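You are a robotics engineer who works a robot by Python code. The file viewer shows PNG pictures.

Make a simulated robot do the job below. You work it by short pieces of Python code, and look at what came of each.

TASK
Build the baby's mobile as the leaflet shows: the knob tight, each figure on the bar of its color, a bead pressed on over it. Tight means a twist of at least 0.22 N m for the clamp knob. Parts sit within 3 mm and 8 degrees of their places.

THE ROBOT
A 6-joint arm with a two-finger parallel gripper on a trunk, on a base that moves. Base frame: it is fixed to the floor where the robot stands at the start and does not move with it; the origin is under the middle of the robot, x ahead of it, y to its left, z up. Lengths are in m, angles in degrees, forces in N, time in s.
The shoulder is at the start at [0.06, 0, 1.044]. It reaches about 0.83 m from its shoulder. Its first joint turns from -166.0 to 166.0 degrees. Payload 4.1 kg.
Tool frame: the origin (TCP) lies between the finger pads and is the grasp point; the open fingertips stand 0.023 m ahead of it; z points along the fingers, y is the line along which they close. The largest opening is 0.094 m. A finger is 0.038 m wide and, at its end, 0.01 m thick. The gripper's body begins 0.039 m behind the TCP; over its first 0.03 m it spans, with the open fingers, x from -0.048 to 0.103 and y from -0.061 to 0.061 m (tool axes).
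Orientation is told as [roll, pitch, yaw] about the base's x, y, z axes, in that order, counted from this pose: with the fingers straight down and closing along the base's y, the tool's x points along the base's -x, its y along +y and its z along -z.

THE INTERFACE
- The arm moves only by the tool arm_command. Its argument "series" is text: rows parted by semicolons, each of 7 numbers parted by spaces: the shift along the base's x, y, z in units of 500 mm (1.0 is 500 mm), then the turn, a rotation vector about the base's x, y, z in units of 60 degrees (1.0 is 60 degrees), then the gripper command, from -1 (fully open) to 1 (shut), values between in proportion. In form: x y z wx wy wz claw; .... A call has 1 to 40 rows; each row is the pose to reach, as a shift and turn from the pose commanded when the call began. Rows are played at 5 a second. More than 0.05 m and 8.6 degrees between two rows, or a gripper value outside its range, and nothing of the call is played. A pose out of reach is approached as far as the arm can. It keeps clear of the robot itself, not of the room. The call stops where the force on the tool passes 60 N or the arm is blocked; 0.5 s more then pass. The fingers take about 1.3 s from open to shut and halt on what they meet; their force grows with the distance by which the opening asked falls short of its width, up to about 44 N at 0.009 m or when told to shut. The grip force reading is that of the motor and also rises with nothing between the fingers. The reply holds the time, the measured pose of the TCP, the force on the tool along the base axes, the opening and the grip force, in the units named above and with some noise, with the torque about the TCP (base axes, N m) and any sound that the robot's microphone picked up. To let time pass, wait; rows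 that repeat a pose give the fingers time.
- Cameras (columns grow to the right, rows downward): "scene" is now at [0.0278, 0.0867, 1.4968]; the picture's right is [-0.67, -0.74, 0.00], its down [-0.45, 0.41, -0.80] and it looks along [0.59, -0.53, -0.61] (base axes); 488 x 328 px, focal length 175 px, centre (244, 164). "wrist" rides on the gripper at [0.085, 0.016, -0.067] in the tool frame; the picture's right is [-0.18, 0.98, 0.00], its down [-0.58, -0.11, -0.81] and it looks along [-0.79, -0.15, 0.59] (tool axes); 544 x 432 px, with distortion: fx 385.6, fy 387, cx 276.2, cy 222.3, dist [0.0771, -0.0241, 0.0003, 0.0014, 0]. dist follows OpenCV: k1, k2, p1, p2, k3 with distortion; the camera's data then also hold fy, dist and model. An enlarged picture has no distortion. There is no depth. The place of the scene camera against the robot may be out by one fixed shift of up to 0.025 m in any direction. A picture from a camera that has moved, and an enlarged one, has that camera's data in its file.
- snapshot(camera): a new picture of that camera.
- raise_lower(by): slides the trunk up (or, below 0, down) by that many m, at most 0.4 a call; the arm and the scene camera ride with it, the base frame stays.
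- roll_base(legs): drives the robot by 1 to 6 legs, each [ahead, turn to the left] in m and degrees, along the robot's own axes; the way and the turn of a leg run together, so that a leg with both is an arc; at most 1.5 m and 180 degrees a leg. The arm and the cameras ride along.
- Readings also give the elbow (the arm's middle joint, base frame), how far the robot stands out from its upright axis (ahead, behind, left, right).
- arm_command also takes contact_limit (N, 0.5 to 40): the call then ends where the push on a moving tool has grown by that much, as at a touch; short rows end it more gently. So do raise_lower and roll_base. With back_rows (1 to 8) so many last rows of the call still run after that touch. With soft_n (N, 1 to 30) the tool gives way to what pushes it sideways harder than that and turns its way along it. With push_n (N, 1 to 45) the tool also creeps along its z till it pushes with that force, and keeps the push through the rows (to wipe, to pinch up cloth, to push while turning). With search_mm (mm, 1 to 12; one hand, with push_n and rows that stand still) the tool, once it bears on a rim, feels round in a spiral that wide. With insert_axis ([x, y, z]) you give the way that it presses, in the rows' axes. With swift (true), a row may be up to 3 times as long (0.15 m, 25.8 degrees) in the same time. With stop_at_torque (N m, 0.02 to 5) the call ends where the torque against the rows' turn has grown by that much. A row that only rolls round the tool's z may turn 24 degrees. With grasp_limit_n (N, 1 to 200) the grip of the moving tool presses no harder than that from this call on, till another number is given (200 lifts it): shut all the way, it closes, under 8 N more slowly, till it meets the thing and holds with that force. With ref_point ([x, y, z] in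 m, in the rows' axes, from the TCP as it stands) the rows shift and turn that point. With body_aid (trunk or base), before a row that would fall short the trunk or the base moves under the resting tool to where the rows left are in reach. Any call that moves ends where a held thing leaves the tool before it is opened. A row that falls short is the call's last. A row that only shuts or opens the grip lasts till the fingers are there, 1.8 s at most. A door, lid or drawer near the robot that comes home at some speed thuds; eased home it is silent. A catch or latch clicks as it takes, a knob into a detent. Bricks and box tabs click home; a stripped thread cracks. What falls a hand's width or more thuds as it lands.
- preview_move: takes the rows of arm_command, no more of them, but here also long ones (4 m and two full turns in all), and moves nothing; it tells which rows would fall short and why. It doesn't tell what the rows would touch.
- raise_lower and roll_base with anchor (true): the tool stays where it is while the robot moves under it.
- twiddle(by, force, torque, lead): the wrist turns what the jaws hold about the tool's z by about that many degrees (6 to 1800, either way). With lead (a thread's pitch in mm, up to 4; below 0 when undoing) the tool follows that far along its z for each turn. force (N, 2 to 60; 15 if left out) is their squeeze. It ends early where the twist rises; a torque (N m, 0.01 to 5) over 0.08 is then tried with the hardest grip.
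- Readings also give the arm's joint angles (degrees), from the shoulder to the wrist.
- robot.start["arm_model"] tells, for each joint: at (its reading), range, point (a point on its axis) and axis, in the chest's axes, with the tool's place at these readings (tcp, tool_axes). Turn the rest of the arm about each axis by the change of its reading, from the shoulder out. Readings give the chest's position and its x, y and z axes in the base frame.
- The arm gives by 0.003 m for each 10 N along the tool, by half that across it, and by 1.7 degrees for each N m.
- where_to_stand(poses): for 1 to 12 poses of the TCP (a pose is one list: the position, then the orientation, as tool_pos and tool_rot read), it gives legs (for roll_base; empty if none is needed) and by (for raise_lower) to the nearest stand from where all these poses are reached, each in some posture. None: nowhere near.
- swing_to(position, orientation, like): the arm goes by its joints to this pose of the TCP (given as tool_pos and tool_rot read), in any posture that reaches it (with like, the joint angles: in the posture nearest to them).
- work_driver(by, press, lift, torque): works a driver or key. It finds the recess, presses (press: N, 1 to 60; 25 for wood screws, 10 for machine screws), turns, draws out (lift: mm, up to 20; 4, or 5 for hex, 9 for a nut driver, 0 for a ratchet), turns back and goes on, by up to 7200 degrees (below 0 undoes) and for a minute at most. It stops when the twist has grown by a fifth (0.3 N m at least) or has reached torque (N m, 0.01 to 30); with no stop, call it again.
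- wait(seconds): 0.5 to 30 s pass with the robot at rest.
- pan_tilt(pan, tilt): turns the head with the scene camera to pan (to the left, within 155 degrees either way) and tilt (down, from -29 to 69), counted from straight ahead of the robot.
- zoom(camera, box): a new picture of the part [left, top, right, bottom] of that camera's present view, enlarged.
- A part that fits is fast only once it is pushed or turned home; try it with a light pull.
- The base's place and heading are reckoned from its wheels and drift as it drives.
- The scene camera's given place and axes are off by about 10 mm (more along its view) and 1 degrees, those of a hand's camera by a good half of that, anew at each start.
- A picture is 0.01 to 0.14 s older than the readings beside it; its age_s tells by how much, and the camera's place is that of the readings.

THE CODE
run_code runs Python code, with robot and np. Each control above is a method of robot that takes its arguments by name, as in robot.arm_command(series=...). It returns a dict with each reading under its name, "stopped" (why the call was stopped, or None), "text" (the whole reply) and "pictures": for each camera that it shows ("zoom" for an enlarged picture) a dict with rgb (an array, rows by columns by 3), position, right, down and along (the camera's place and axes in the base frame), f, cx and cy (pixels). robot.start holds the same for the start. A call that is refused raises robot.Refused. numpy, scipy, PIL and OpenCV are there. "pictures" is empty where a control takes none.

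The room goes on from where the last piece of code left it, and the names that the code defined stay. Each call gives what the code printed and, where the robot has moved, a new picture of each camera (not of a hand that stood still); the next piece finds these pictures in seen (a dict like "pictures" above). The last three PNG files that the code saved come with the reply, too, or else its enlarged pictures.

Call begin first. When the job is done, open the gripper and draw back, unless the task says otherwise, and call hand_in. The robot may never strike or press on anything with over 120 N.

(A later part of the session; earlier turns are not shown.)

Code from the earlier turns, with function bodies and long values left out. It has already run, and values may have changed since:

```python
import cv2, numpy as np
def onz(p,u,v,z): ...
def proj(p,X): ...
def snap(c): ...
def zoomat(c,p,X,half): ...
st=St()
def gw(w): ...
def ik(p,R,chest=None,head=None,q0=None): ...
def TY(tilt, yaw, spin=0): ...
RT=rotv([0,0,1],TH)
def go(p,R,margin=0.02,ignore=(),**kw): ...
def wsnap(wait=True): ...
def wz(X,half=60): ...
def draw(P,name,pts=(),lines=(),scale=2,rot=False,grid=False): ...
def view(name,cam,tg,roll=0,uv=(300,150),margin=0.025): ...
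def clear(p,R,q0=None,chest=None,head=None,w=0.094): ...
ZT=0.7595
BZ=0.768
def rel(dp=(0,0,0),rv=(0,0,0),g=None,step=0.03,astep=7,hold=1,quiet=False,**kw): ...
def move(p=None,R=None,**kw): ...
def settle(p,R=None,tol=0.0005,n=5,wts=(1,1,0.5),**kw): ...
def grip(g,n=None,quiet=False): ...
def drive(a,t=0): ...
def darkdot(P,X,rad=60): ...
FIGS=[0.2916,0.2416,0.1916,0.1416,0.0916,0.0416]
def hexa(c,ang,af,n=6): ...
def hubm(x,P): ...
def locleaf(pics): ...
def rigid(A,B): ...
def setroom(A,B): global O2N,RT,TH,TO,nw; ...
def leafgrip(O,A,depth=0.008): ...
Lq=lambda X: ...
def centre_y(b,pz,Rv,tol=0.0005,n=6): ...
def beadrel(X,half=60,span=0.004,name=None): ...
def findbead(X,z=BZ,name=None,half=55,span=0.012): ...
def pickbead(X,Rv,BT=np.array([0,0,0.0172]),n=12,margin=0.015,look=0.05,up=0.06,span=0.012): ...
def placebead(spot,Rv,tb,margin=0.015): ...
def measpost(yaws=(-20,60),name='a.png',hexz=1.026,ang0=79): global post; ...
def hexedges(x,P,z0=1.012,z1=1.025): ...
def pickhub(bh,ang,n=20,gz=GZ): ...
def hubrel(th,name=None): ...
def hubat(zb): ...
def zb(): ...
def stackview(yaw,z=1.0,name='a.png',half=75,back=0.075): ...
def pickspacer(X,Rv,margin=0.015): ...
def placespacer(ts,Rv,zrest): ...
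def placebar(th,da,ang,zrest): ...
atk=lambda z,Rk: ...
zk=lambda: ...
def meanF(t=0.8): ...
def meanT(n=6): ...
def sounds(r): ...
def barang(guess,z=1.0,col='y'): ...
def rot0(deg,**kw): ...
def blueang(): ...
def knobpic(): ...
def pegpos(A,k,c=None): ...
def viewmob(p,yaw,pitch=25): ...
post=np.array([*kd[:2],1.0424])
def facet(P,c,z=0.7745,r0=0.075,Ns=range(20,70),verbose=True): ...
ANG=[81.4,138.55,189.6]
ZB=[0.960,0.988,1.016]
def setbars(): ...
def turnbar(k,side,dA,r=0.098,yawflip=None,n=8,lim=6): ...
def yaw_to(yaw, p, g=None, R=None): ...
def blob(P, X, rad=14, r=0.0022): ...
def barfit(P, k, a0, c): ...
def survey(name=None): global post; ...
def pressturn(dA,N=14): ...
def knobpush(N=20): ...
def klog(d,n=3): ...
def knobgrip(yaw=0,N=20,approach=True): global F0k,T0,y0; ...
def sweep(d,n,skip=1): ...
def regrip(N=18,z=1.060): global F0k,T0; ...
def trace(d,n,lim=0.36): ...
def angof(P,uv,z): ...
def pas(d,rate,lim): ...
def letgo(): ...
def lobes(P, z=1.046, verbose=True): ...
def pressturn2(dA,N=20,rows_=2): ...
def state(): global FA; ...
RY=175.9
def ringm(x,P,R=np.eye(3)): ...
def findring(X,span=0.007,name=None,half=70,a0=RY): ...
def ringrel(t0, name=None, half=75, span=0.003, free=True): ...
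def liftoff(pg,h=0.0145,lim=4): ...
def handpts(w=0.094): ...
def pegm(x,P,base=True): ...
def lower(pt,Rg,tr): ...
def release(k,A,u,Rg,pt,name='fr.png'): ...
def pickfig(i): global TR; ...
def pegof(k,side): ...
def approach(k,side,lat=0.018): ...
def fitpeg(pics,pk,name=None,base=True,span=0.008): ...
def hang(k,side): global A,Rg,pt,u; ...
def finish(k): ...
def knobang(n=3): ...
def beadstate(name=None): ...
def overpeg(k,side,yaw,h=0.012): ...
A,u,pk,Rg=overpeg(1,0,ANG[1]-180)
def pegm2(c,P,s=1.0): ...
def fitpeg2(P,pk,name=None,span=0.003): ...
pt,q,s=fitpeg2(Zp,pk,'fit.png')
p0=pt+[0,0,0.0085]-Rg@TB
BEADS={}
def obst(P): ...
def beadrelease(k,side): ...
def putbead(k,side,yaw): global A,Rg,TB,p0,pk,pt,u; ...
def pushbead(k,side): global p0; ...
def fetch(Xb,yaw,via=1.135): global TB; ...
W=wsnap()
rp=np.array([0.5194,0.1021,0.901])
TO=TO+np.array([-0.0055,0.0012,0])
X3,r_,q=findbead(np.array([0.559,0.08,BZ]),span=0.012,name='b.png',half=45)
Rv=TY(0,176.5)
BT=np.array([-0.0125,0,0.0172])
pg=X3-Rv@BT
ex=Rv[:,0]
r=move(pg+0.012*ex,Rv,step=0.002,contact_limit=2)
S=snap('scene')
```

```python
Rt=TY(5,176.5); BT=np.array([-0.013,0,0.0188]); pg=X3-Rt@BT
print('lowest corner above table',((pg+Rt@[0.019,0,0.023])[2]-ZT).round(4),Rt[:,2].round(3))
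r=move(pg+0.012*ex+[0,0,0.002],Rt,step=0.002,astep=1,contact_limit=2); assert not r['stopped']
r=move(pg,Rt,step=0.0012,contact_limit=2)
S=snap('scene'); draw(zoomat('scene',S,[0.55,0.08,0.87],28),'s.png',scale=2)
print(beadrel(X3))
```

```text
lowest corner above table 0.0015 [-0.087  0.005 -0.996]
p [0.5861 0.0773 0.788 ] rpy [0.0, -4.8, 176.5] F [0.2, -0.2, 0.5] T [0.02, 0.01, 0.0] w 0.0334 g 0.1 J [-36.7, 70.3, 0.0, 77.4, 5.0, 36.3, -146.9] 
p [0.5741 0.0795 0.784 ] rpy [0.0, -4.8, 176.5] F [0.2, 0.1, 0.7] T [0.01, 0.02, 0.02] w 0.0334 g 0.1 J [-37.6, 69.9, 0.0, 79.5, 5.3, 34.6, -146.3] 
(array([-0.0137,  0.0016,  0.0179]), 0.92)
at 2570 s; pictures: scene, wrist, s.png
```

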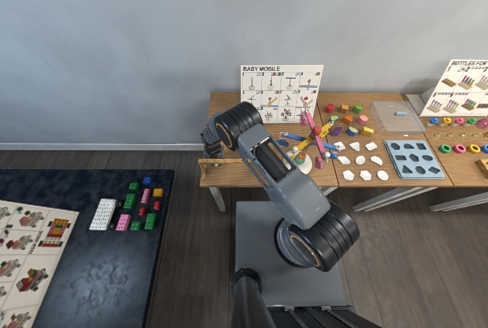

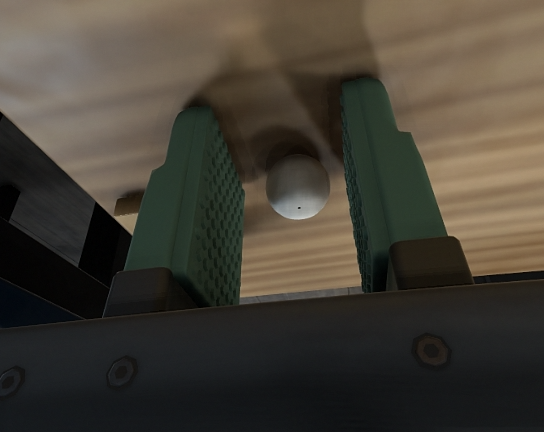

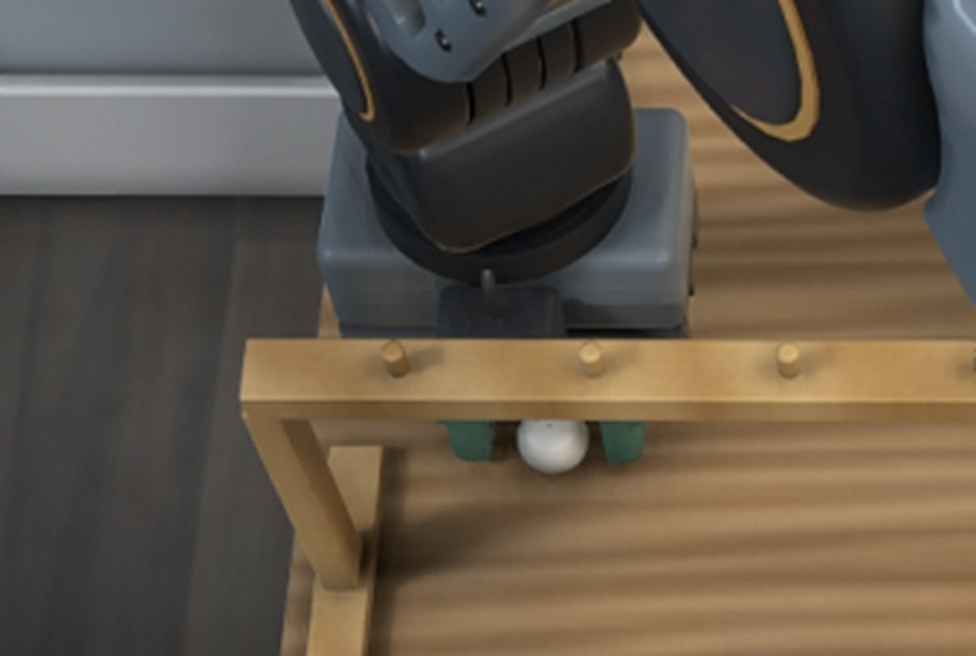

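```python
t,q=centre_y(X3,None,Rt,tol=0.0007); print(t,q)
grip(1,10); t2,q=beadrel(st.p+st.R@t); print(t2,q)
r=rel(0.006*ex+[0,0,0.004],step=0.002,contact_limit=3,quiet=True); r=rel(0.03*ex+[0,0,0.004],step=0.004,contact_limit=3,quiet=True); assert not r['stopped']
rel(0.01*ex+[0,0,0.02],step=0.01,quiet=True)
tb3,q=beadrel(st.p+st.R@t2); print(tb3,q,st.r['width']); TB=tb3; print(beadstate('bs.png'))
```

```text
[-0.0137 -0.0002  0.0176] 0.9
p [0.5746 0.078  0.7841] rpy [0.0, -4.8, 176.5] F [0.1, -0.2, 0.3] T [-0.02, 0.0, 0.01] w 0.02 g 5.8 J [-37.5, 69.8, 0.0, 79.7, 5.2, 34.4, -146.4] 
   >> mean force: [-0.01, 0.17, 0.32]
[-0.0137  0.0001  0.0172] 0.94
[-0.0138  0.      0.0173] 0.89 0.02
(array([-0.0138,  0.0001,  0.0173]), 0.9, array([-3.3, -0.3]))
at 2580 s; pictures: scene, wrist, bs.png
```

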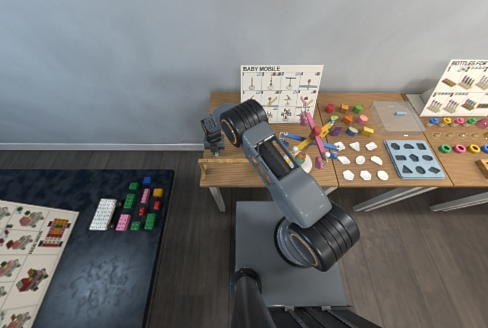

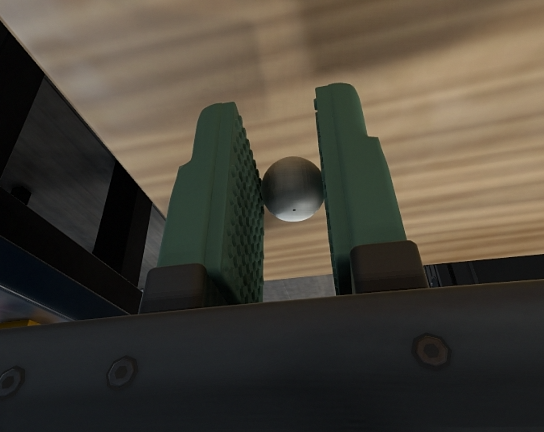

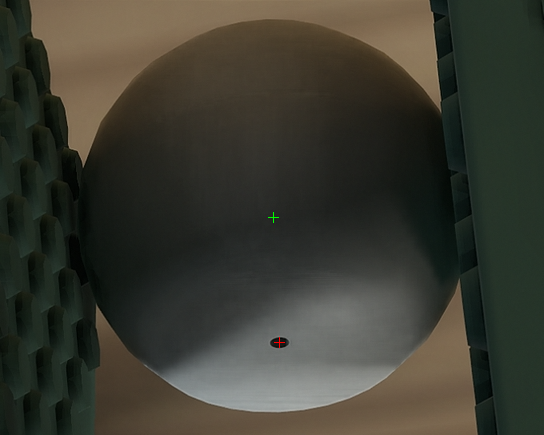

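```python
Rs=TY(3,176.5); Xn=placebead((0.625,0.03),Rs,tb3,margin=0.012)
Rv=TY(0,176.5); TB=pickbead(Xn,Rv,n=25,margin=0.012); go([*st.c[:2],1.135],Rv,quiet=True,margin=0.012); print('in hand',beadstate())
putbead(0,0,ANG[0]-180)
```

```text
p [0.6397 0.0291 0.7849] rpy [0.0, -3.1, 176.6] F [-0.4, 0.0, 0.9] T [-0.01, 0.01, -0.04] w 0.02 g 6.1 J [-29.5, 73.2, 0.0, 71.2, 2.4, 38.3, -151.9] STOP stopped in row 8: the force on the tool changed by as much as was asked; the commanded pos
down at [0.6397 0.0291 0.7849] expected [0.6397 0.0291 0.7846] F [-0.4, 0.0, 0.9] True
placed [0.6259 0.0299 0.768 ] 0.01047 1.0 dot off [ 0.2 -0.1  8.2]
bead [0.6254 0.0304 0.768 ] 0.01053 1.0
before [0.0007 0.0007 0.0175] 1.0 held [0.0006 0.     0.018 ] 0.84 w 0.0197
in hand (array([0.0008, 0.0001, 0.0178]), 0.86, array([1.1, 0.5]))
[0.0006 0.     0.018 ] 0.84 [1.  0.5]
peg [ 0.5865 -0.2395  0.986 ] 0.96 0.996 [-1.1  0.   0. ]
[ 0.33 -0.16  0.1 ]
p [ 0.5846 -0.241   1.0105] rpy [-0.1, 0.2, -111.9] F [0.3, 0.5, 1.5] T [-0.03, 0.03, -0.03] w 0.0197 g 25.4 J [1.4, 26.4, 0.0, 113.6, 0.4, 40.1, 107.1] STOP stopped in row 9: the force on the tool changed by as much as was asked; the commanded pos
down [-1.5 -1.  -2. ] []
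Traceback (most recent call last):
  File "code192", line 4, in <module>
    putbead(0,0,ANG[0]-180)
    ~~~~~~~^^^^^^^^^^^^^^^^
  File "code185", line 13, in putbead
    pushbead(k,side)
    ~~~~~~~~^^^^^^^^
  File "code185", line 20, in pushbead
    assert st.p[2]-p0[2]<-0.006
           ^^^^^^^^^^^^^^^^^^^^
AssertionError
at 2623 s; pictures: scene, wrist, fit.png
```

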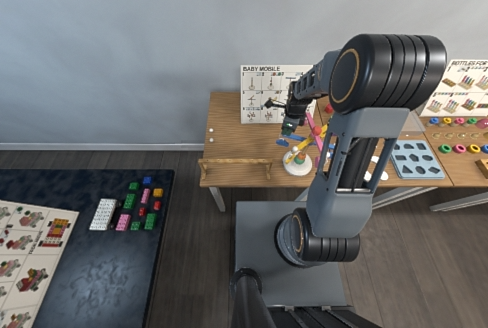

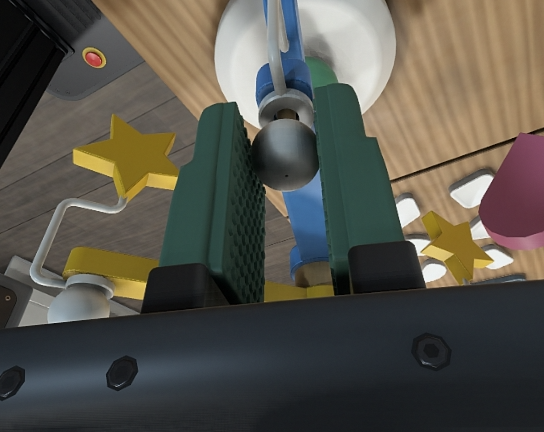

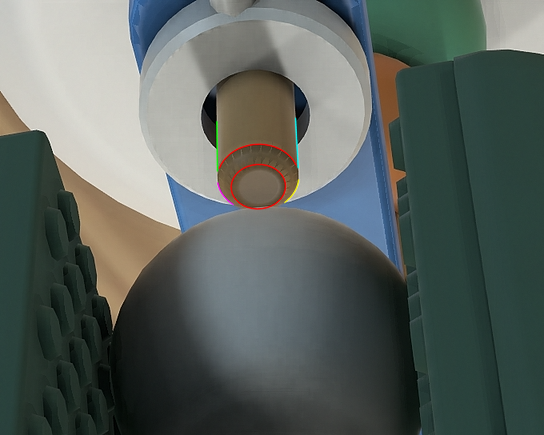

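```python
def pushbead(k,side,fresh=True):
    global p0
    if fresh:
        p0=pt+[0,0,0.0085]-Rg@TB
        move(p0+[0,0,0.002],Rg,quiet=True,step=0.004); print(settle(p0+[0,0,0.0015],Rg,tol=0.0004,n=8))
    snd=[]
    for i in range(4):
        if not fresh or i>0:
            print('recentre',settle([*p0[:2],st.p[2]+0.0007],Rg,tol=0.0006,n=4,wts=(1,1,0.2),contact_limit=3))
        r=move(p0+[0,0,-0.0115],Rg,step=0.0007,contact_limit=2.5,quiet=True); snd+=sounds(r); print('down',((st.p-p0)*1000).round(1),snd)
        if st.p[2]-p0[2]<-0.006: break
    assert st.p[2]-p0[2]<-0.006
    r=move([*st.p[:2],p0[2]-0.0135],Rg,step=0.0005,contact_limit=5,quiet=True); snd+=sounds(r); print('press',((st.p-p0)*1000).round(1),snd); zb=st.p[2]
    assert any('snap' in s for s in snd) and st.p[2]-p0[2]<-0.009
    r=rel([0,0,0.004],step=0.0005,contact_limit=2.0,quiet=True); print('pull',((st.p-p0)*1000).round(1),sounds(r)); assert r['stopped'] and st.p[2]-zb<0.002
    beadrelease(k,side)
print(beadstate())
pushbead(0,0,fresh=False)
```

```text
(array([0.0006, 0.    , 0.018 ]), 0.89, array([0.8, 0.5]))
recentre [-0.28 -0.4   0.01]
p [ 0.5862 -0.24    1.0103] rpy [0.5, -0.1, -111.8] F [0.2, -0.2, -0.1] T [-0.01, 0.03, 0.01] w 0.0197 g 25.8 J [1.0, 26.4, 0.0, 113.7, -0.4, 39.5, 108.2] STOP stopped in row 2: the force on the tool changed by as much as was asked; the commanded pos
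down [-0.   0.1 -2.2] []
recentre [ 0.01 -0.08  0.7 ]
p [ 0.5861 -0.2394  1.0103] rpy [0.5, -0.1, -111.8] F [0.2, -0.8, 1.5] T [0.0, 0.03, -0.02] w 0.0197 g 25.5 J [0.9, 26.4, 0.0, 113.7, -0.4, 39.5, 108.2] STOP stopped in row 2: the force on the tool changed by as much as was asked; the commanded pos
down [-0.1  0.6 -2.2] []
recentre [-0.33 -0.19 -0.29]
down [ 0.2 -0.7 -9.8] []
p [ 0.5862 -0.2407  1.0024] rpy [-0.1, 0.3, -111.3] F [0.1, 3.5, 0.4] T [0.03, -0.09, 0.0] w 0.0197 g 25.4 J [1.4, 27.6, 0.0, 113.5, 0.5, 38.9, 106.6] STOP stopped in row 4: the force on the tool changed by as much as was asked; the commanded pos
   >> heard: snap
press [  0.1  -0.7 -10. ] ['heard: snap']
p [ 0.5866 -0.2408  1.0028] rpy [-0.1, 0.3, -111.3] F [0.6, 2.1, 0.3] T [0.03, -0.09, -0.04] w 0.0194 g 25.2 J [1.4, 27.6, 0.0, 113.4, 0.5, 39.0, 106.5] STOP stopped in row 3: the force on the tool changed by as much as was asked; the commanded pos
pull [ 0.4 -0.8 -9.6] []
bead centre - peg top [ 0.6 -1.1 -0.8] 0.94
at 2640 s; pictures: scene, wrist, bd.png, s.png
```

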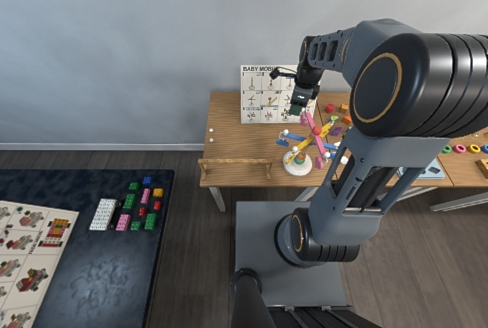

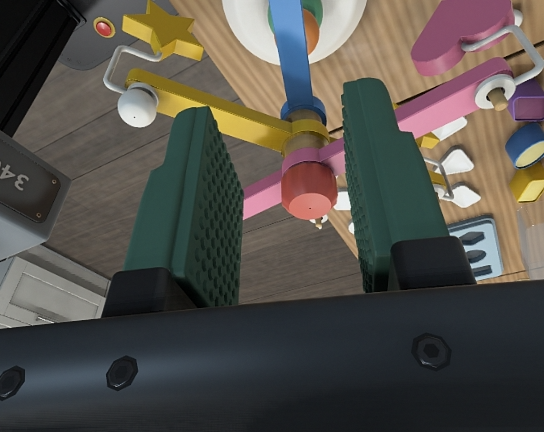

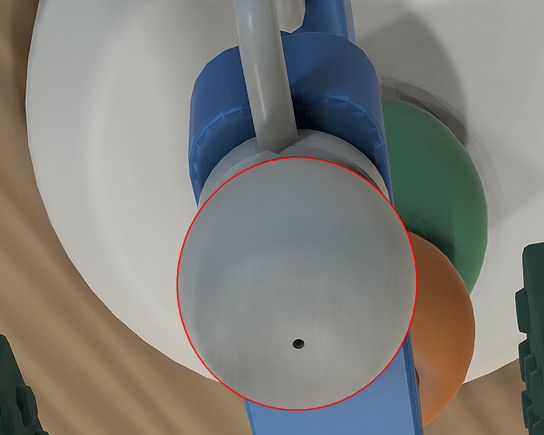

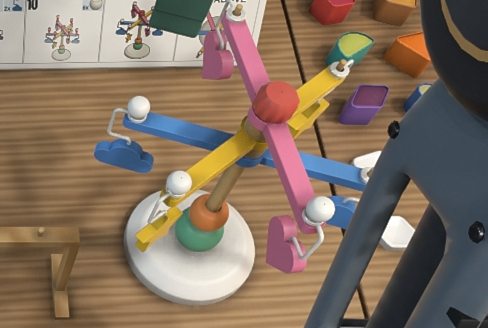

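```python
go([*st.c[:2],1.2],st.cR,quiet=True,margin=0.005)
yaw_to(-2,[0.47,-0.345,1.22])
drive(0.082,0)
pold=post.copy(); state(); print('shift',(post-pold).round(4))
for k in BEADS: BEADS[k]=BEADS[k]+(post-pold)
print(knobang()[0])
for Xb in ((0.7825,0.11),(0.715,0.106),(0.726,-0.497)):
    print(Xb,clear(np.array([*Xb,0.7852]),TY(0,0),q0=[0,60,0,60,0,50,0],w=0.036))
Z=wz([*post[:2],1.0],175); draw(Z,'sv.png',scale=2)
```

```text
drive None 2646.9 [0.1926, -0.2125, -3.0] [0.1918, -0.2106, 1.1585] -2.96
post [ 0.5486 -0.3416] bars [68.33, 122.98, 184.06] as blue [68.3 63.  64.1] facet 6.23 0.056
FA -1.29 rel hex [ 2.1 -3.2 -2.2] knob from stop 5.8 (14.0, 0.17, 135)
shift [0.0017 0.0002 0.    ]
[(15.0, 0.19, 148), (15.2, 0.2, 150), (15.0, 0.2, 149)]
(0.7825, 0.11) (array([-34.5,  96. ,   0. ,  22.5,   0. ,  61.6,  31.5]), 0.0, {'table': 0.003, 'wall': 0.296, 'board': 0.131, 'plate': 0.138, 'gusset': 0.21, 'post': 0.206, 'foot': 0.314, 'rack': 0.129, 'figs': 8.94, 'bars': 0.11})
(0.715, 0.106) (array([-37.7,  77.4,   0. ,  61.5,   0. ,  41.1,  34.8]), 0.0, {'table': 0.003, 'wall': 0.363, 'board': 0.156, 'plate': 0.157, 'gusset': 0.224, 'post': 0.237, 'foot': 0.341, 'rack': 0.077, 'figs': 8.94, 'bars': 0.16})
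(0.726, -0.497) (array([ 28. ,  75.6,   0. ,  65.7,   0. ,  38.8, -30.9]), 0.0, {'table': 0.003, 'wall': 0.309, 'board': 0.061, 'plate': 0.067, 'gusset': 0.084, 'post': 0.078, 'foot': 0.084, 'rack': 0.261, 'figs': 8.94, 'bars': 0.02})
at 2651 s; pictures: scene, wrist, sv.png
```

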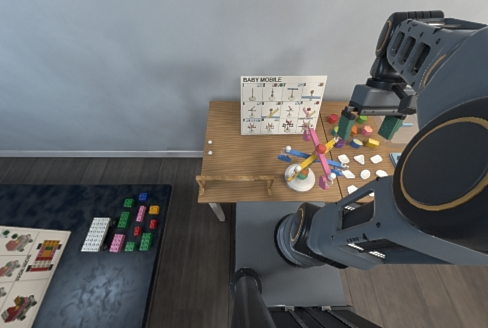

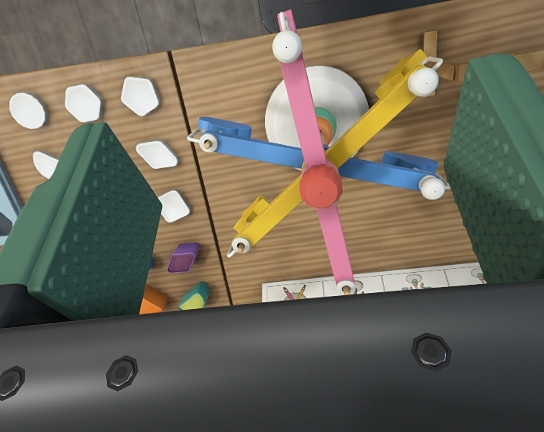

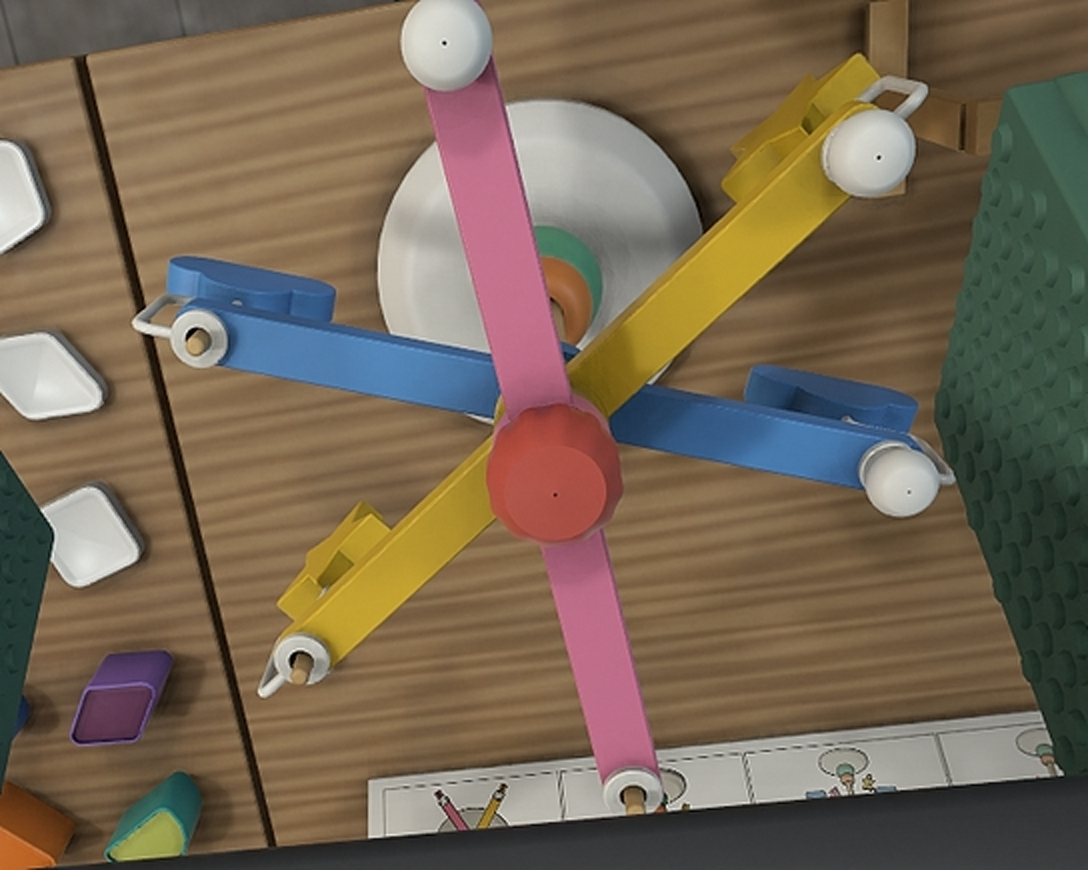

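```python
go([0.52,-0.15,1.2],TY(0,0),quiet=True)
fetch((0.7165,0.106),10); putbead(0,1,ANG[0])
```

```text
found [0.7137 0.108  0.768 ] 0.01055 1.0 dot [-0.1  0.   8.2]
bead [0.7133 0.1081 0.768 ] 0.01055 1.0
before [ 0.0002 -0.0004  0.0173] 1.0 held [0.0001 0.     0.0176] 0.84 w 0.0196
in hand (array([0.0002, 0.    , 0.0174]), 0.84, array([2.7, 0.1]))
[0.0002 0.     0.0175] 0.81 [ 1.9 -0.9]
peg [ 0.5069 -0.4444  0.986 ] 0.93 1.001 [-1.1 -0.6  0. ]
[0.64 1.12 0.94]
p [ 0.5063 -0.4446  1.0098] rpy [-0.1, 0.1, 68.3] F [-0.6, 0.5, -0.5] T [0.0, 0.0, 0.03] w 0.0196 g 25.9 J [39.4, 16.8, 0.0, 129.5, -0.1, 33.6, -110.6] STOP stopped in row 7: the force on the tool changed by as much as was asked; the commanded pos
down [-0.7 -0.4 -2.2] []
recentre [-0.2   0.04 -0.62]
p [ 0.5068 -0.4447  1.0083] rpy [0.1, -0.4, 68.3] F [0.2, 1.1, -0.6] T [0.0, -0.03, -0.03] w 0.0196 g 25.8 J [39.5, 17.2, 0.0, 129.3, 0.5, 33.7, -111.3] STOP stopped in row 6: the force on the tool changed by as much as was asked; the commanded pos
down [-0.3 -0.5 -3.6] []
recentre [0.25 0.46 0.7 ]
down [  0.3   0.7 -10.3] []
p [ 0.5069 -0.4439  1.0018] rpy [0.0, 0.0, 68.4] F [-0.9, -0.6, 1.6] T [-0.03, 0.0, -0.02] w 0.0196 g 25.6 J [39.2, 18.2, 0.0, 129.6, -0.2, 32.3, -110.3] STOP stopped in row 4: the force on the tool changed by as much as was asked; the commanded pos
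   >> heard: snap
press [ -0.1   0.4 -10.1] ['heard: snap']
p [ 0.507  -0.4439  1.0021] rpy [-0.1, 0.0, 68.3] F [-0.5, -1.0, 0.0] T [-0.02, 0.04, 0.01] w 0.0196 g 26.1 J [39.2, 18.1, 0.0, 129.6, -0.2, 32.3, -110.3] STOP stopped in row 2: the force on the tool changed by as much as was asked; the commanded pos
pull [-0.1  0.3 -9.9] []
bead centre - peg top [ 0.  -0.3 -1.2] 0.98
at 2703 s; pictures: scene, wrist, fit.png, bd.png, s.png
```

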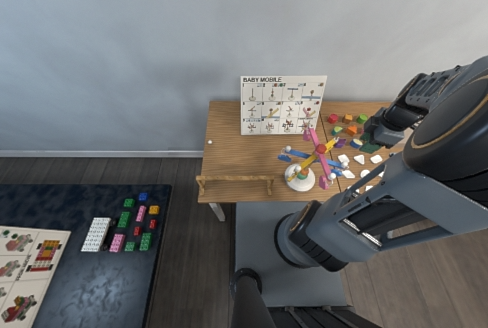

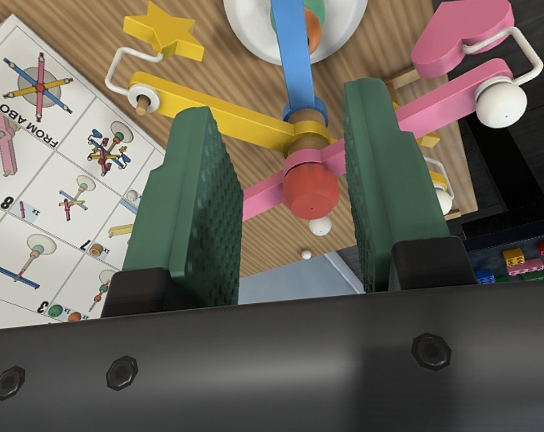

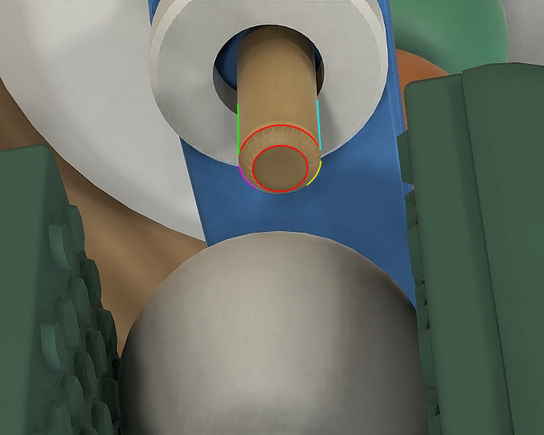

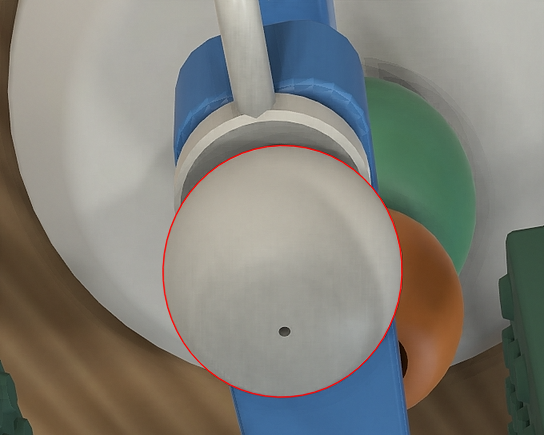

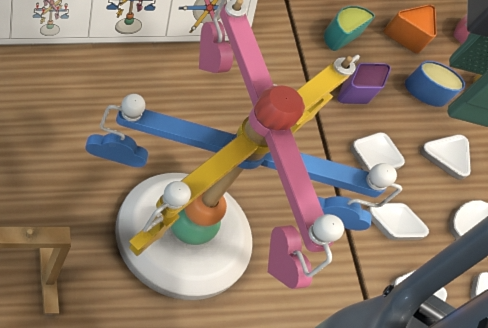

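```python
yaw_to(10,[0.56,-0.15,1.16])
fetch((0.781,0.112),10); putbead(2,1,ANG[2]-180)
```

```text
found [0.7831 0.1115 0.768 ] 0.01055 1.0 dot [-0.2 -0.   8.2]
bead [0.7817 0.1119 0.768 ] 0.0105 1.0
before [-0.001   0.0001  0.0171] 1.0 held [-0.0009  0.      0.0172] 0.83 w 0.019
in hand (array([-0.0008,  0.    ,  0.0171]), 0.84, array([ 3.2, -0.5]))
[-0.0009  0.      0.0171] 0.84 [ 3.3 -0.4]
peg [ 0.657  -0.3342  1.042 ] 0.93 0.991 [-1.4 -0.4  0. ]
[-0.42 -0.04 -0.07]
down [ -0.1  -0.5 -10.1] []
p [ 0.6564 -0.3348  1.0572] rpy [0.1, -0.1, 4.0] F [0.4, 0.2, 1.8] T [-0.1, -0.01, 0.03] w 0.019 g 25.6 J [13.7, 21.6, 0.0, 111.1, 0.0, 47.4, -20.7] STOP stopped in row 5: the force on the tool changed by as much as was asked; the commanded pos
   >> heard: snap
press [  0.3  -0.5 -10.4] ['heard: snap']
p [ 0.6564 -0.3357  1.0578] rpy [0.2, -0.1, 4.0] F [-0.1, 0.8, 0.0] T [-0.09, 0.02, 0.01] w 0.019 g 26.1 J [13.8, 21.6, 0.0, 111.0, 0.1, 47.4, -20.8] STOP stopped in row 4: the force on the tool changed by as much as was asked; the commanded pos
pull [ 0.3 -1.3 -9.8] []
bead centre - peg top [ 0.4 -0.8 -2. ] 0.94
at 2751 s; pictures: scene, wrist, fit.png, bd.png, s.png
```

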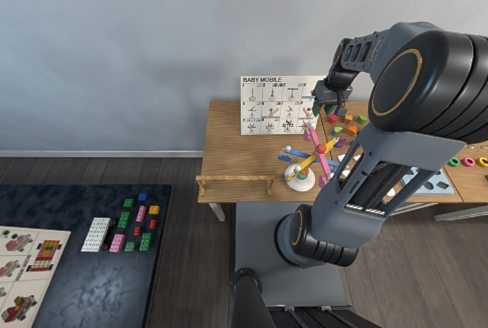

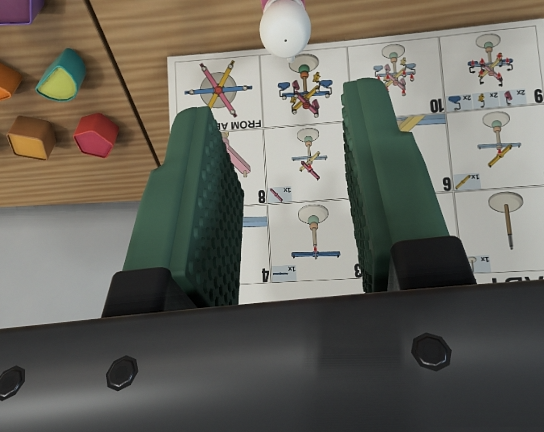

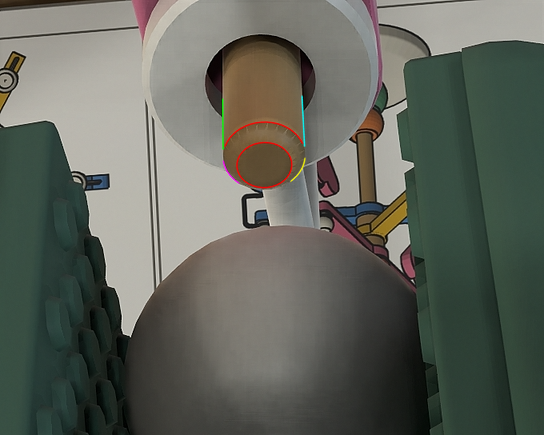

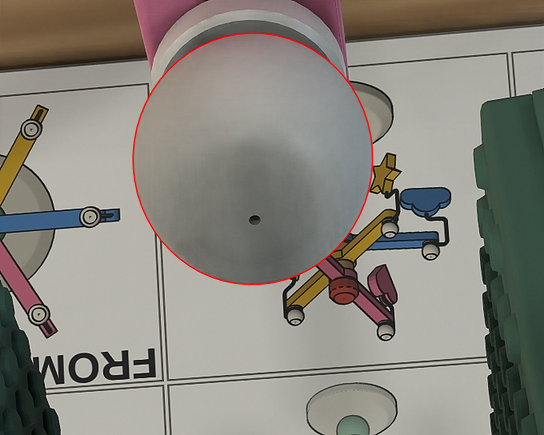

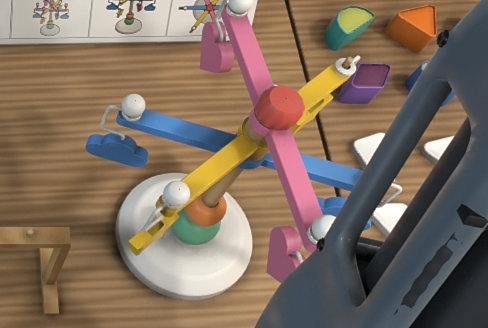

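```python
viewmob([0.66,-0.50,1.17],-2,22); W=st.W
X4,r_,q=findbead(np.array([0.726,-0.497,BZ]),half=35); print(X4,r_,q)
draw(st.W,'w.png',pts=[X4,X4+[0.05,0,0],X4+[0,-0.05,0],X4+[-0.05,0,0]],scale=2)
for yaw in (-150,-120,-90,-60,-30,0,30,60,90,120):
    m=9;mb=9
    for z in (0.7852,0.82,0.86,0.9,0.95,1.0,1.05):
        q_,e,c=clear(np.array([*X4[:2],z]),TY(0,yaw),q0=[28,70,0,66,0,40,-(yaw+31)],w=0.036); m=min(m,c['bars']); mb=min(mb,c['board'],c['plate'])
    print(yaw,'bars',m,'leaflet',mb,q_)
```

```text
[ 0.7308 -0.4933  0.768 ] 0.01047 1.0
-150 bars 0.022 leaflet 0.012 [ 27.4  43.6   0.   75.8   0.   60.7 119.6]
-120 bars 0.022 leaflet 0.037 [27.4 43.6  0.  75.8  0.  60.7 89.6]
-90 bars 0.022 leaflet 0.048 [27.4 43.6  0.  75.8  0.  60.7 59.6]
-60 bars 0.022 leaflet 0.043 [27.4 43.6  0.  75.8  0.  60.7 29.6]
-30 bars 0.014 leaflet 0.047 [27.4 43.6  0.  75.8  0.  60.7 -0.4]
0 bars -0.002 leaflet 0.057 [ 27.4  43.6   0.   75.8   0.   60.7 -30.4]
30 bars 0.022 leaflet 0.052 [ 27.4  43.6   0.   75.8   0.   60.7 -60.4]
60 bars 0.022 leaflet 0.043 [ 27.4  43.6   0.   75.8   0.   60.7 -90.4]
90 bars 0.022 leaflet 0.048 [  27.4   43.6    0.    75.8    0.    60.7 -120.4]
120 bars 0.022 leaflet 0.043 [  27.4   43.6    0.    75.8    0.    60.7 -150.4]
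at 2754 s; pictures: scene, wrist, w.png
```

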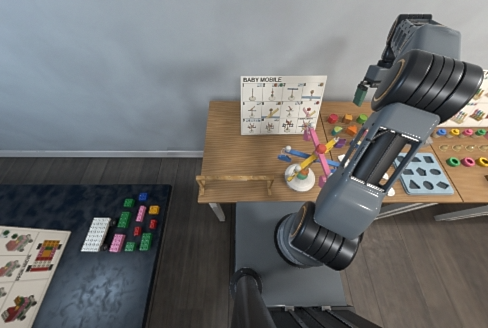

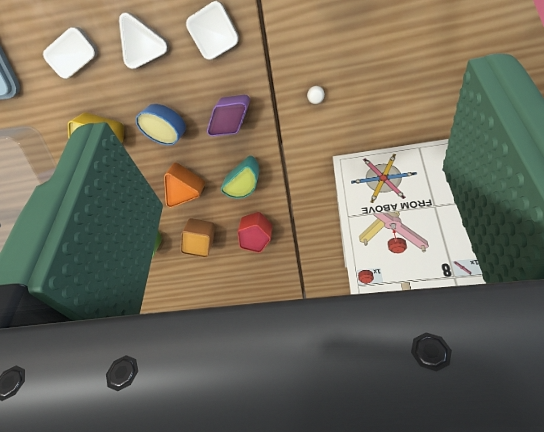

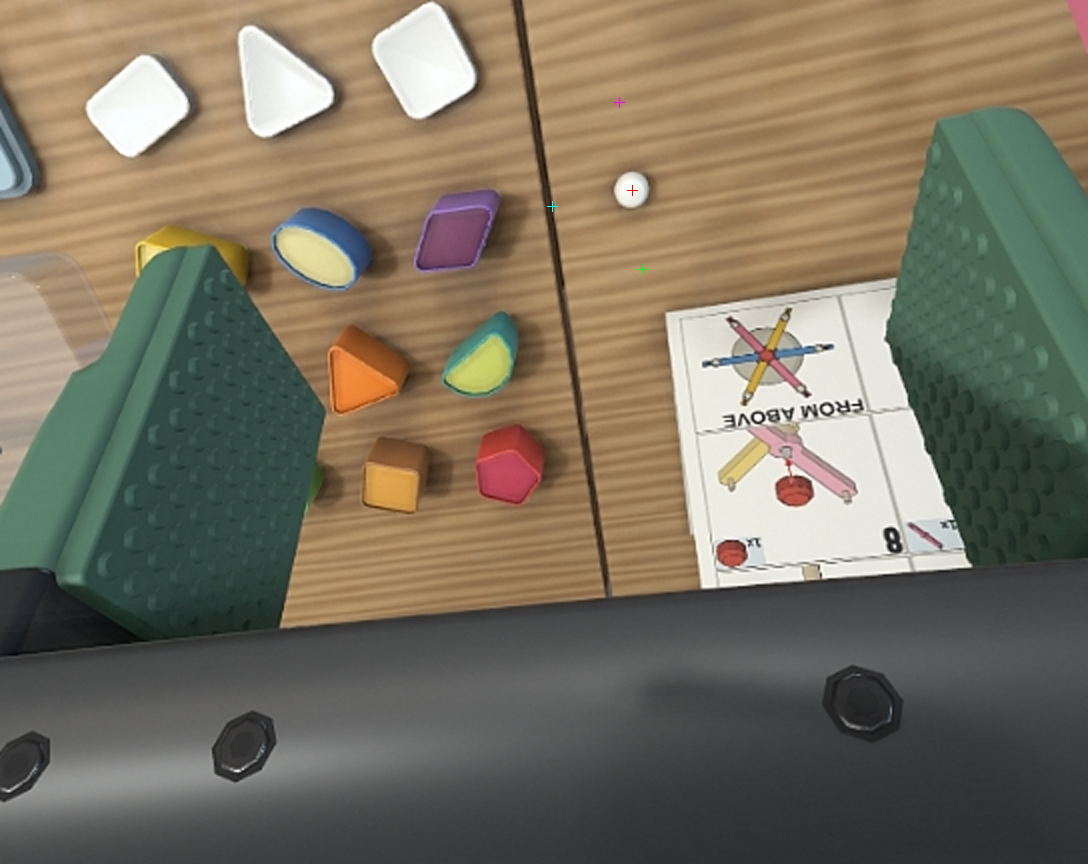

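```python
Rv=TY(0,-90); yaw_to(-90,[*X4[:2],1.135],g=gw(0.036)); go(X4+[0,0,0.19],Rv,quiet=True,margin=0.015); go(X4+[0,0,0.07],Rv,quiet=True,margin=0.015,step=0.015)
q_,e,J=ik(X4+[0,0,0.0172],Rv); print(J.round(3))
S=snap('scene'); draw(zoomat('scene',S,[0.62,-0.44,1.0],60),'s.png',scale=2)
```

```text
[[ 0.254 -0.214  0.998]
 [ 0.254 -0.214  1.159]
 [ 0.332 -0.26   1.182]
 [ 0.523 -0.371  1.2  ]
 [ 0.606 -0.42   1.139]
 [ 0.731 -0.493  0.962]
 [ 0.731 -0.493  0.892]]
at 2761 s; pictures: scene, wrist, s.png
```

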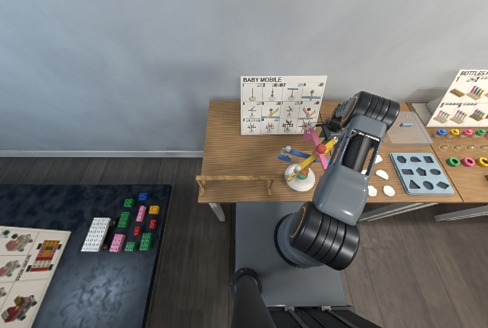

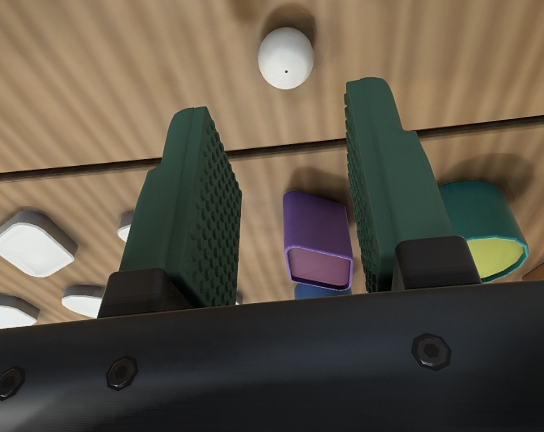

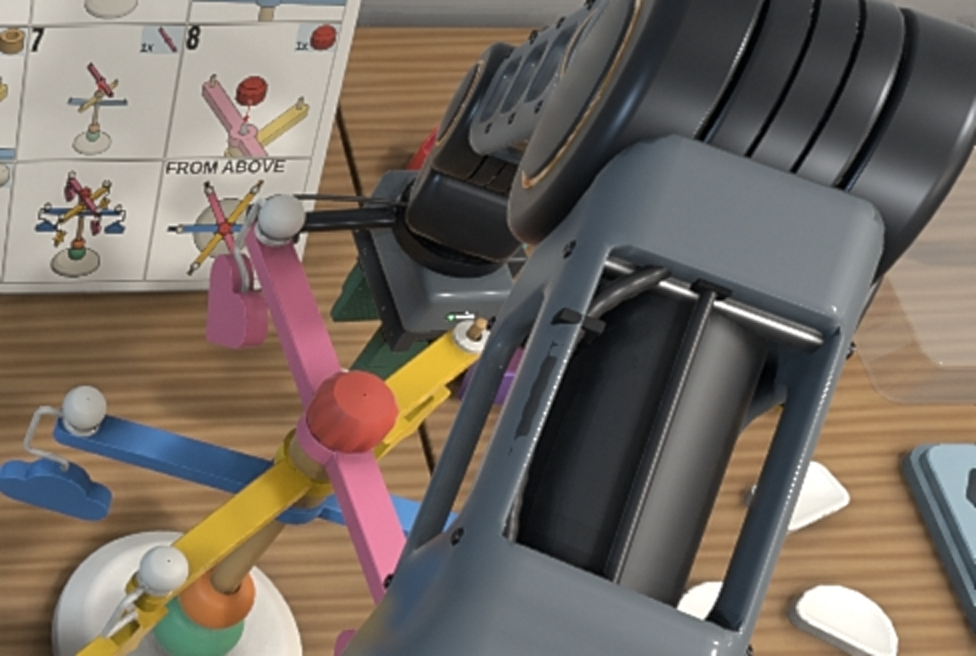

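```python
X,r_,q=findbead(X4); P=wz(X+[0,0,0.003],50); d=onz(P,*darkdot(P,X+[0,0,0.0082]),0.7762)-X; print('found',X,r_,q,'dot',(d*1000).round(1)); assert np.linalg.norm(d[:2])<0.001
TB=pickbead(X,Rv,n=25,margin=0.015); go(X+[0,0,0.19],Rv,quiet=True,margin=0.015); go([*X[:2],1.135],Rv,quiet=True,margin=0.012); print('in hand',beadstate())
putbead(1,1,ANG[1]-180)
```

```text
found [ 0.7311 -0.4938  0.768 ] 0.01049 1.0 dot [0.  0.1 8.2]
bead [ 0.7312 -0.4934  0.768 ] 0.0105 1.0
before [-0.0002  0.0004  0.0173] 0.89 held [-0.0001  0.      0.0171] 0.86 w 0.0196
in hand (array([-0.0001,  0.    ,  0.0171]), 0.76, array([1.8, 0.1]))
[-0.0002  0.      0.0172] 0.83 [2.6 0.6]
peg [ 0.6094 -0.4329  1.014 ] 0.93 0.99 [0.9 1.  0. ]
[ 0.18 -0.1  -0.54]
p [ 0.6089 -0.4336  1.0366] rpy [-0.1, 0.0, -57.2] F [-0.6, -0.1, 0.1] T [-0.01, -0.01, -0.01] w 0.0196 g 25.6 J [28.7, 23.5, 0.0, 112.5, -0.1, 44.0, 25.5] STOP stopped in row 10: the force on the tool changed by as much as was asked; the commanded po
down [-0.4 -0.8 -3.2] []
recentre [ 0.16 -0.14 -0.55]
p [ 0.6104 -0.4322  1.0296] rpy [-0.1, 0.0, -56.7] F [-0.9, 0.5, 1.3] T [0.02, 0.01, 0.01] w 0.0196 g 25.7 J [28.4, 24.4, 0.0, 112.6, -0.1, 43.0, 25.3] STOP stopped in row 15: the force on the tool changed by as much as was asked; the commanded po
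   >> heard: snap
down [  1.1   0.6 -10.1] ['heard: snap']
p [ 0.6107 -0.4324  1.0294] rpy [-0.1, -0.1, -56.7] F [0.0, -0.2, 1.2] T [-0.01, -0.03, 0.02] w 0.0196 g 25.6 J [28.4, 24.4, 0.0, 112.6, -0.1, 42.9, 25.3] STOP stopped in row 6: the force on the tool changed by as much as was asked; the commanded pos
press [  1.4   0.4 -10.3] ['heard: snap']
p [ 0.6103 -0.4322  1.0293] rpy [-0.1, -0.1, -56.7] F [-0.6, -0.3, 1.0] T [-0.02, -0.01, 0.02] w 0.0196 g 25.4 J [28.4, 24.4, 0.0, 112.7, -0.1, 42.9, 25.3] STOP stopped in row 3: the force on the tool changed by as much as was asked; the commanded pos
pull [  1.    0.6 -10.4] []
bead centre - peg top [ 0.4  0.2 -1.6] 0.98
at 2797 s; pictures: scene, wrist, fit.png, bd.png, s.png
```

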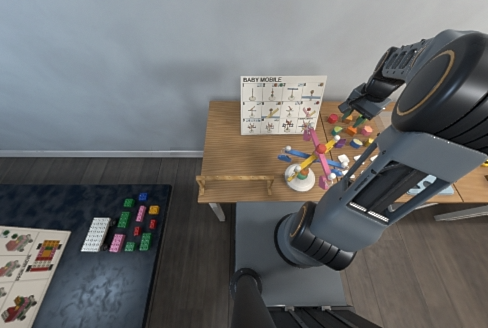

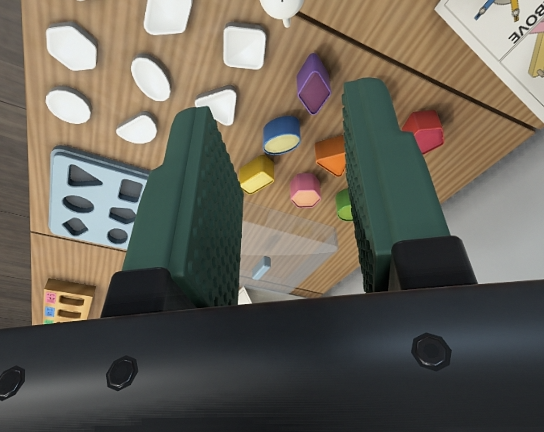

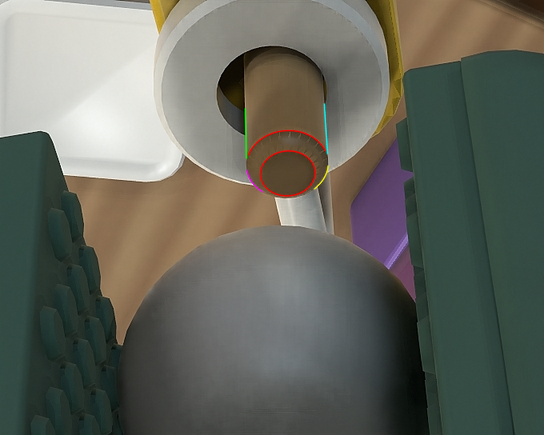

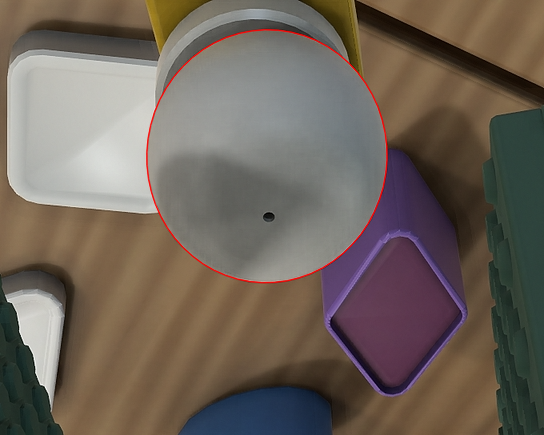

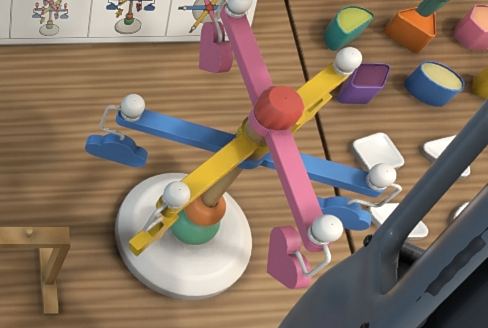

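```python
go([*st.c[:2],1.2],st.cR,quiet=True,margin=0.005)
yaw_to(-2,[0.60,-0.345,1.22]); drive(-0.10,0)
pold=post.copy(); state(); print('shift',(post-pold).round(4)); print(knobang()[0])
for k in BEADS: BEADS[k]=BEADS[k]+(post-pold)
viewmob([0.45,-0.345,1.28],-2,28); W=st.W
L=[]
for k in range(3):
    for s in range(2):
        A,u,pk=pegof(k,s); z=ZB[k]+0.014; c=np.array([*pk[:2],z]); L.append(np.array([c+0.009*u,c+0.0187*u,c+0.0187*u-[0,0,0.04]]))
Z=wz([*post[:2],1.0],175); draw(Z,'sv.png',lines=L,scale=2)
```

```text
drive None 2801.7 [0.0925, -0.2092, -3.2] [0.0926, -0.2061, 1.1589] -2.93
post [ 0.5476 -0.3417] bars [68.24, 124.03, 183.84] as blue [68.2 64.  63.8] facet 6.3 0.061
FA -1.2 rel hex [ 1.9 -2.3 -2.5] knob from stop 5.3 (13.6, 0.18, 139)
shift [-0.001  -0.0001  0.    ]
[(13.3, 0.17, 135), (13.4, 0.16, 134), (13.6, 0.18, 136)]
at 2807 s; pictures: scene, wrist, sv.png
```

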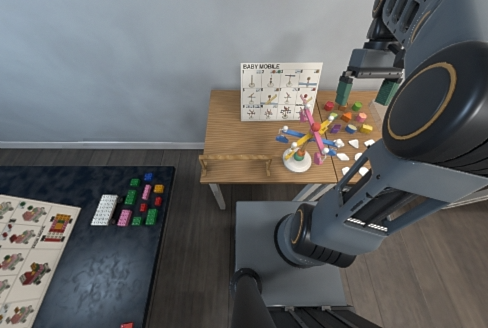

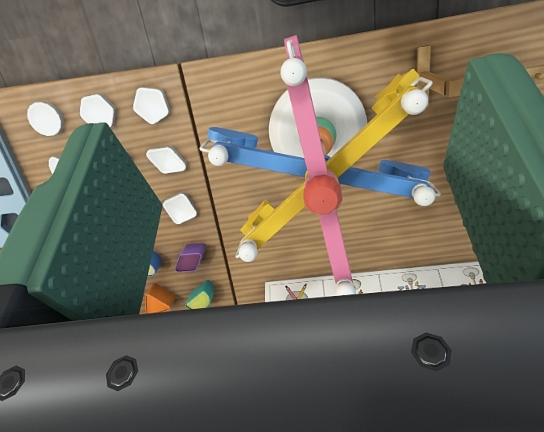

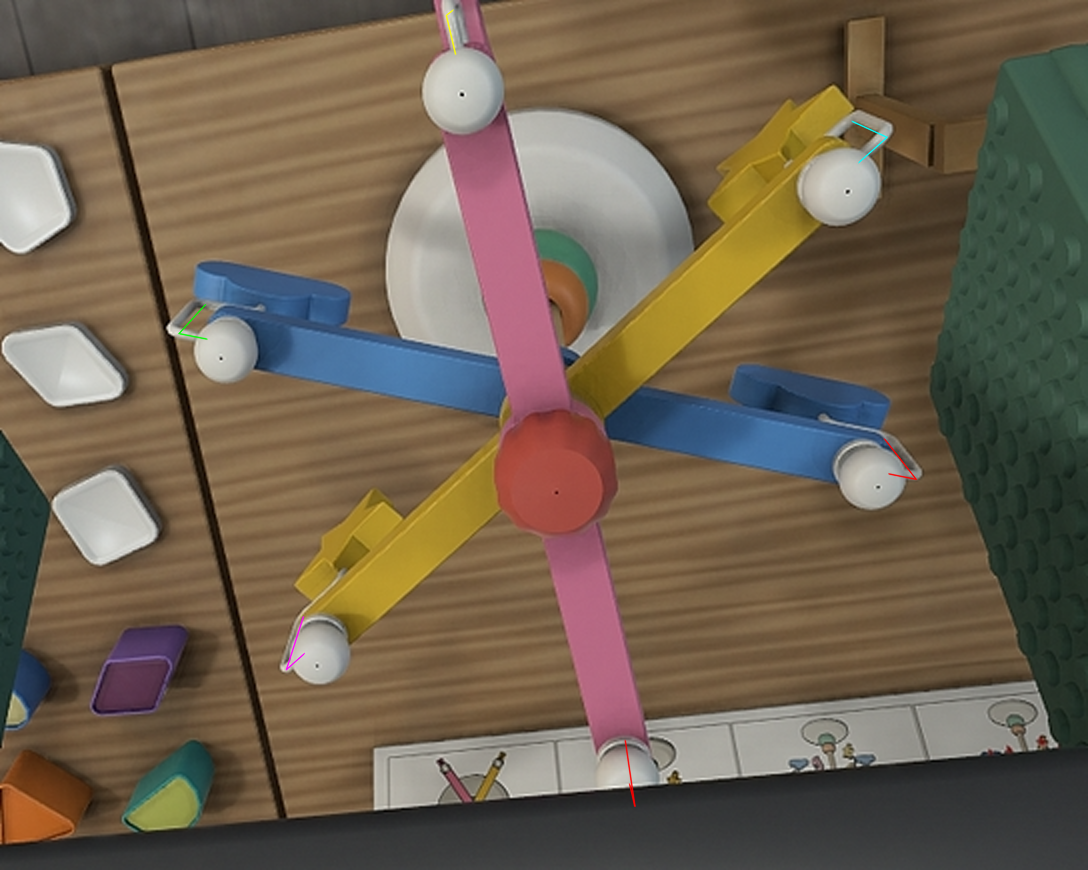

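```python
W=view('leaf',np.array([0.66,-0.22,1.22]),np.array([0.87,-0.30,0.84]),margin=0.02)
draw(W,'l0.png',scale=2,rot=True)
go([0.55,-0.10,1.2],TY(0,0),quiet=True)
W2=view('side',np.array([0.50,0.08,1.12]),np.array([*post[:2],0.92]),margin=0.02,uv=(285,150))
draw(wz([*post[:2],0.92],170),'sd.png',scale=2,rot=True)
```

```text
at 2816 s; pictures: scene, wrist, l0.png, sd.png
```

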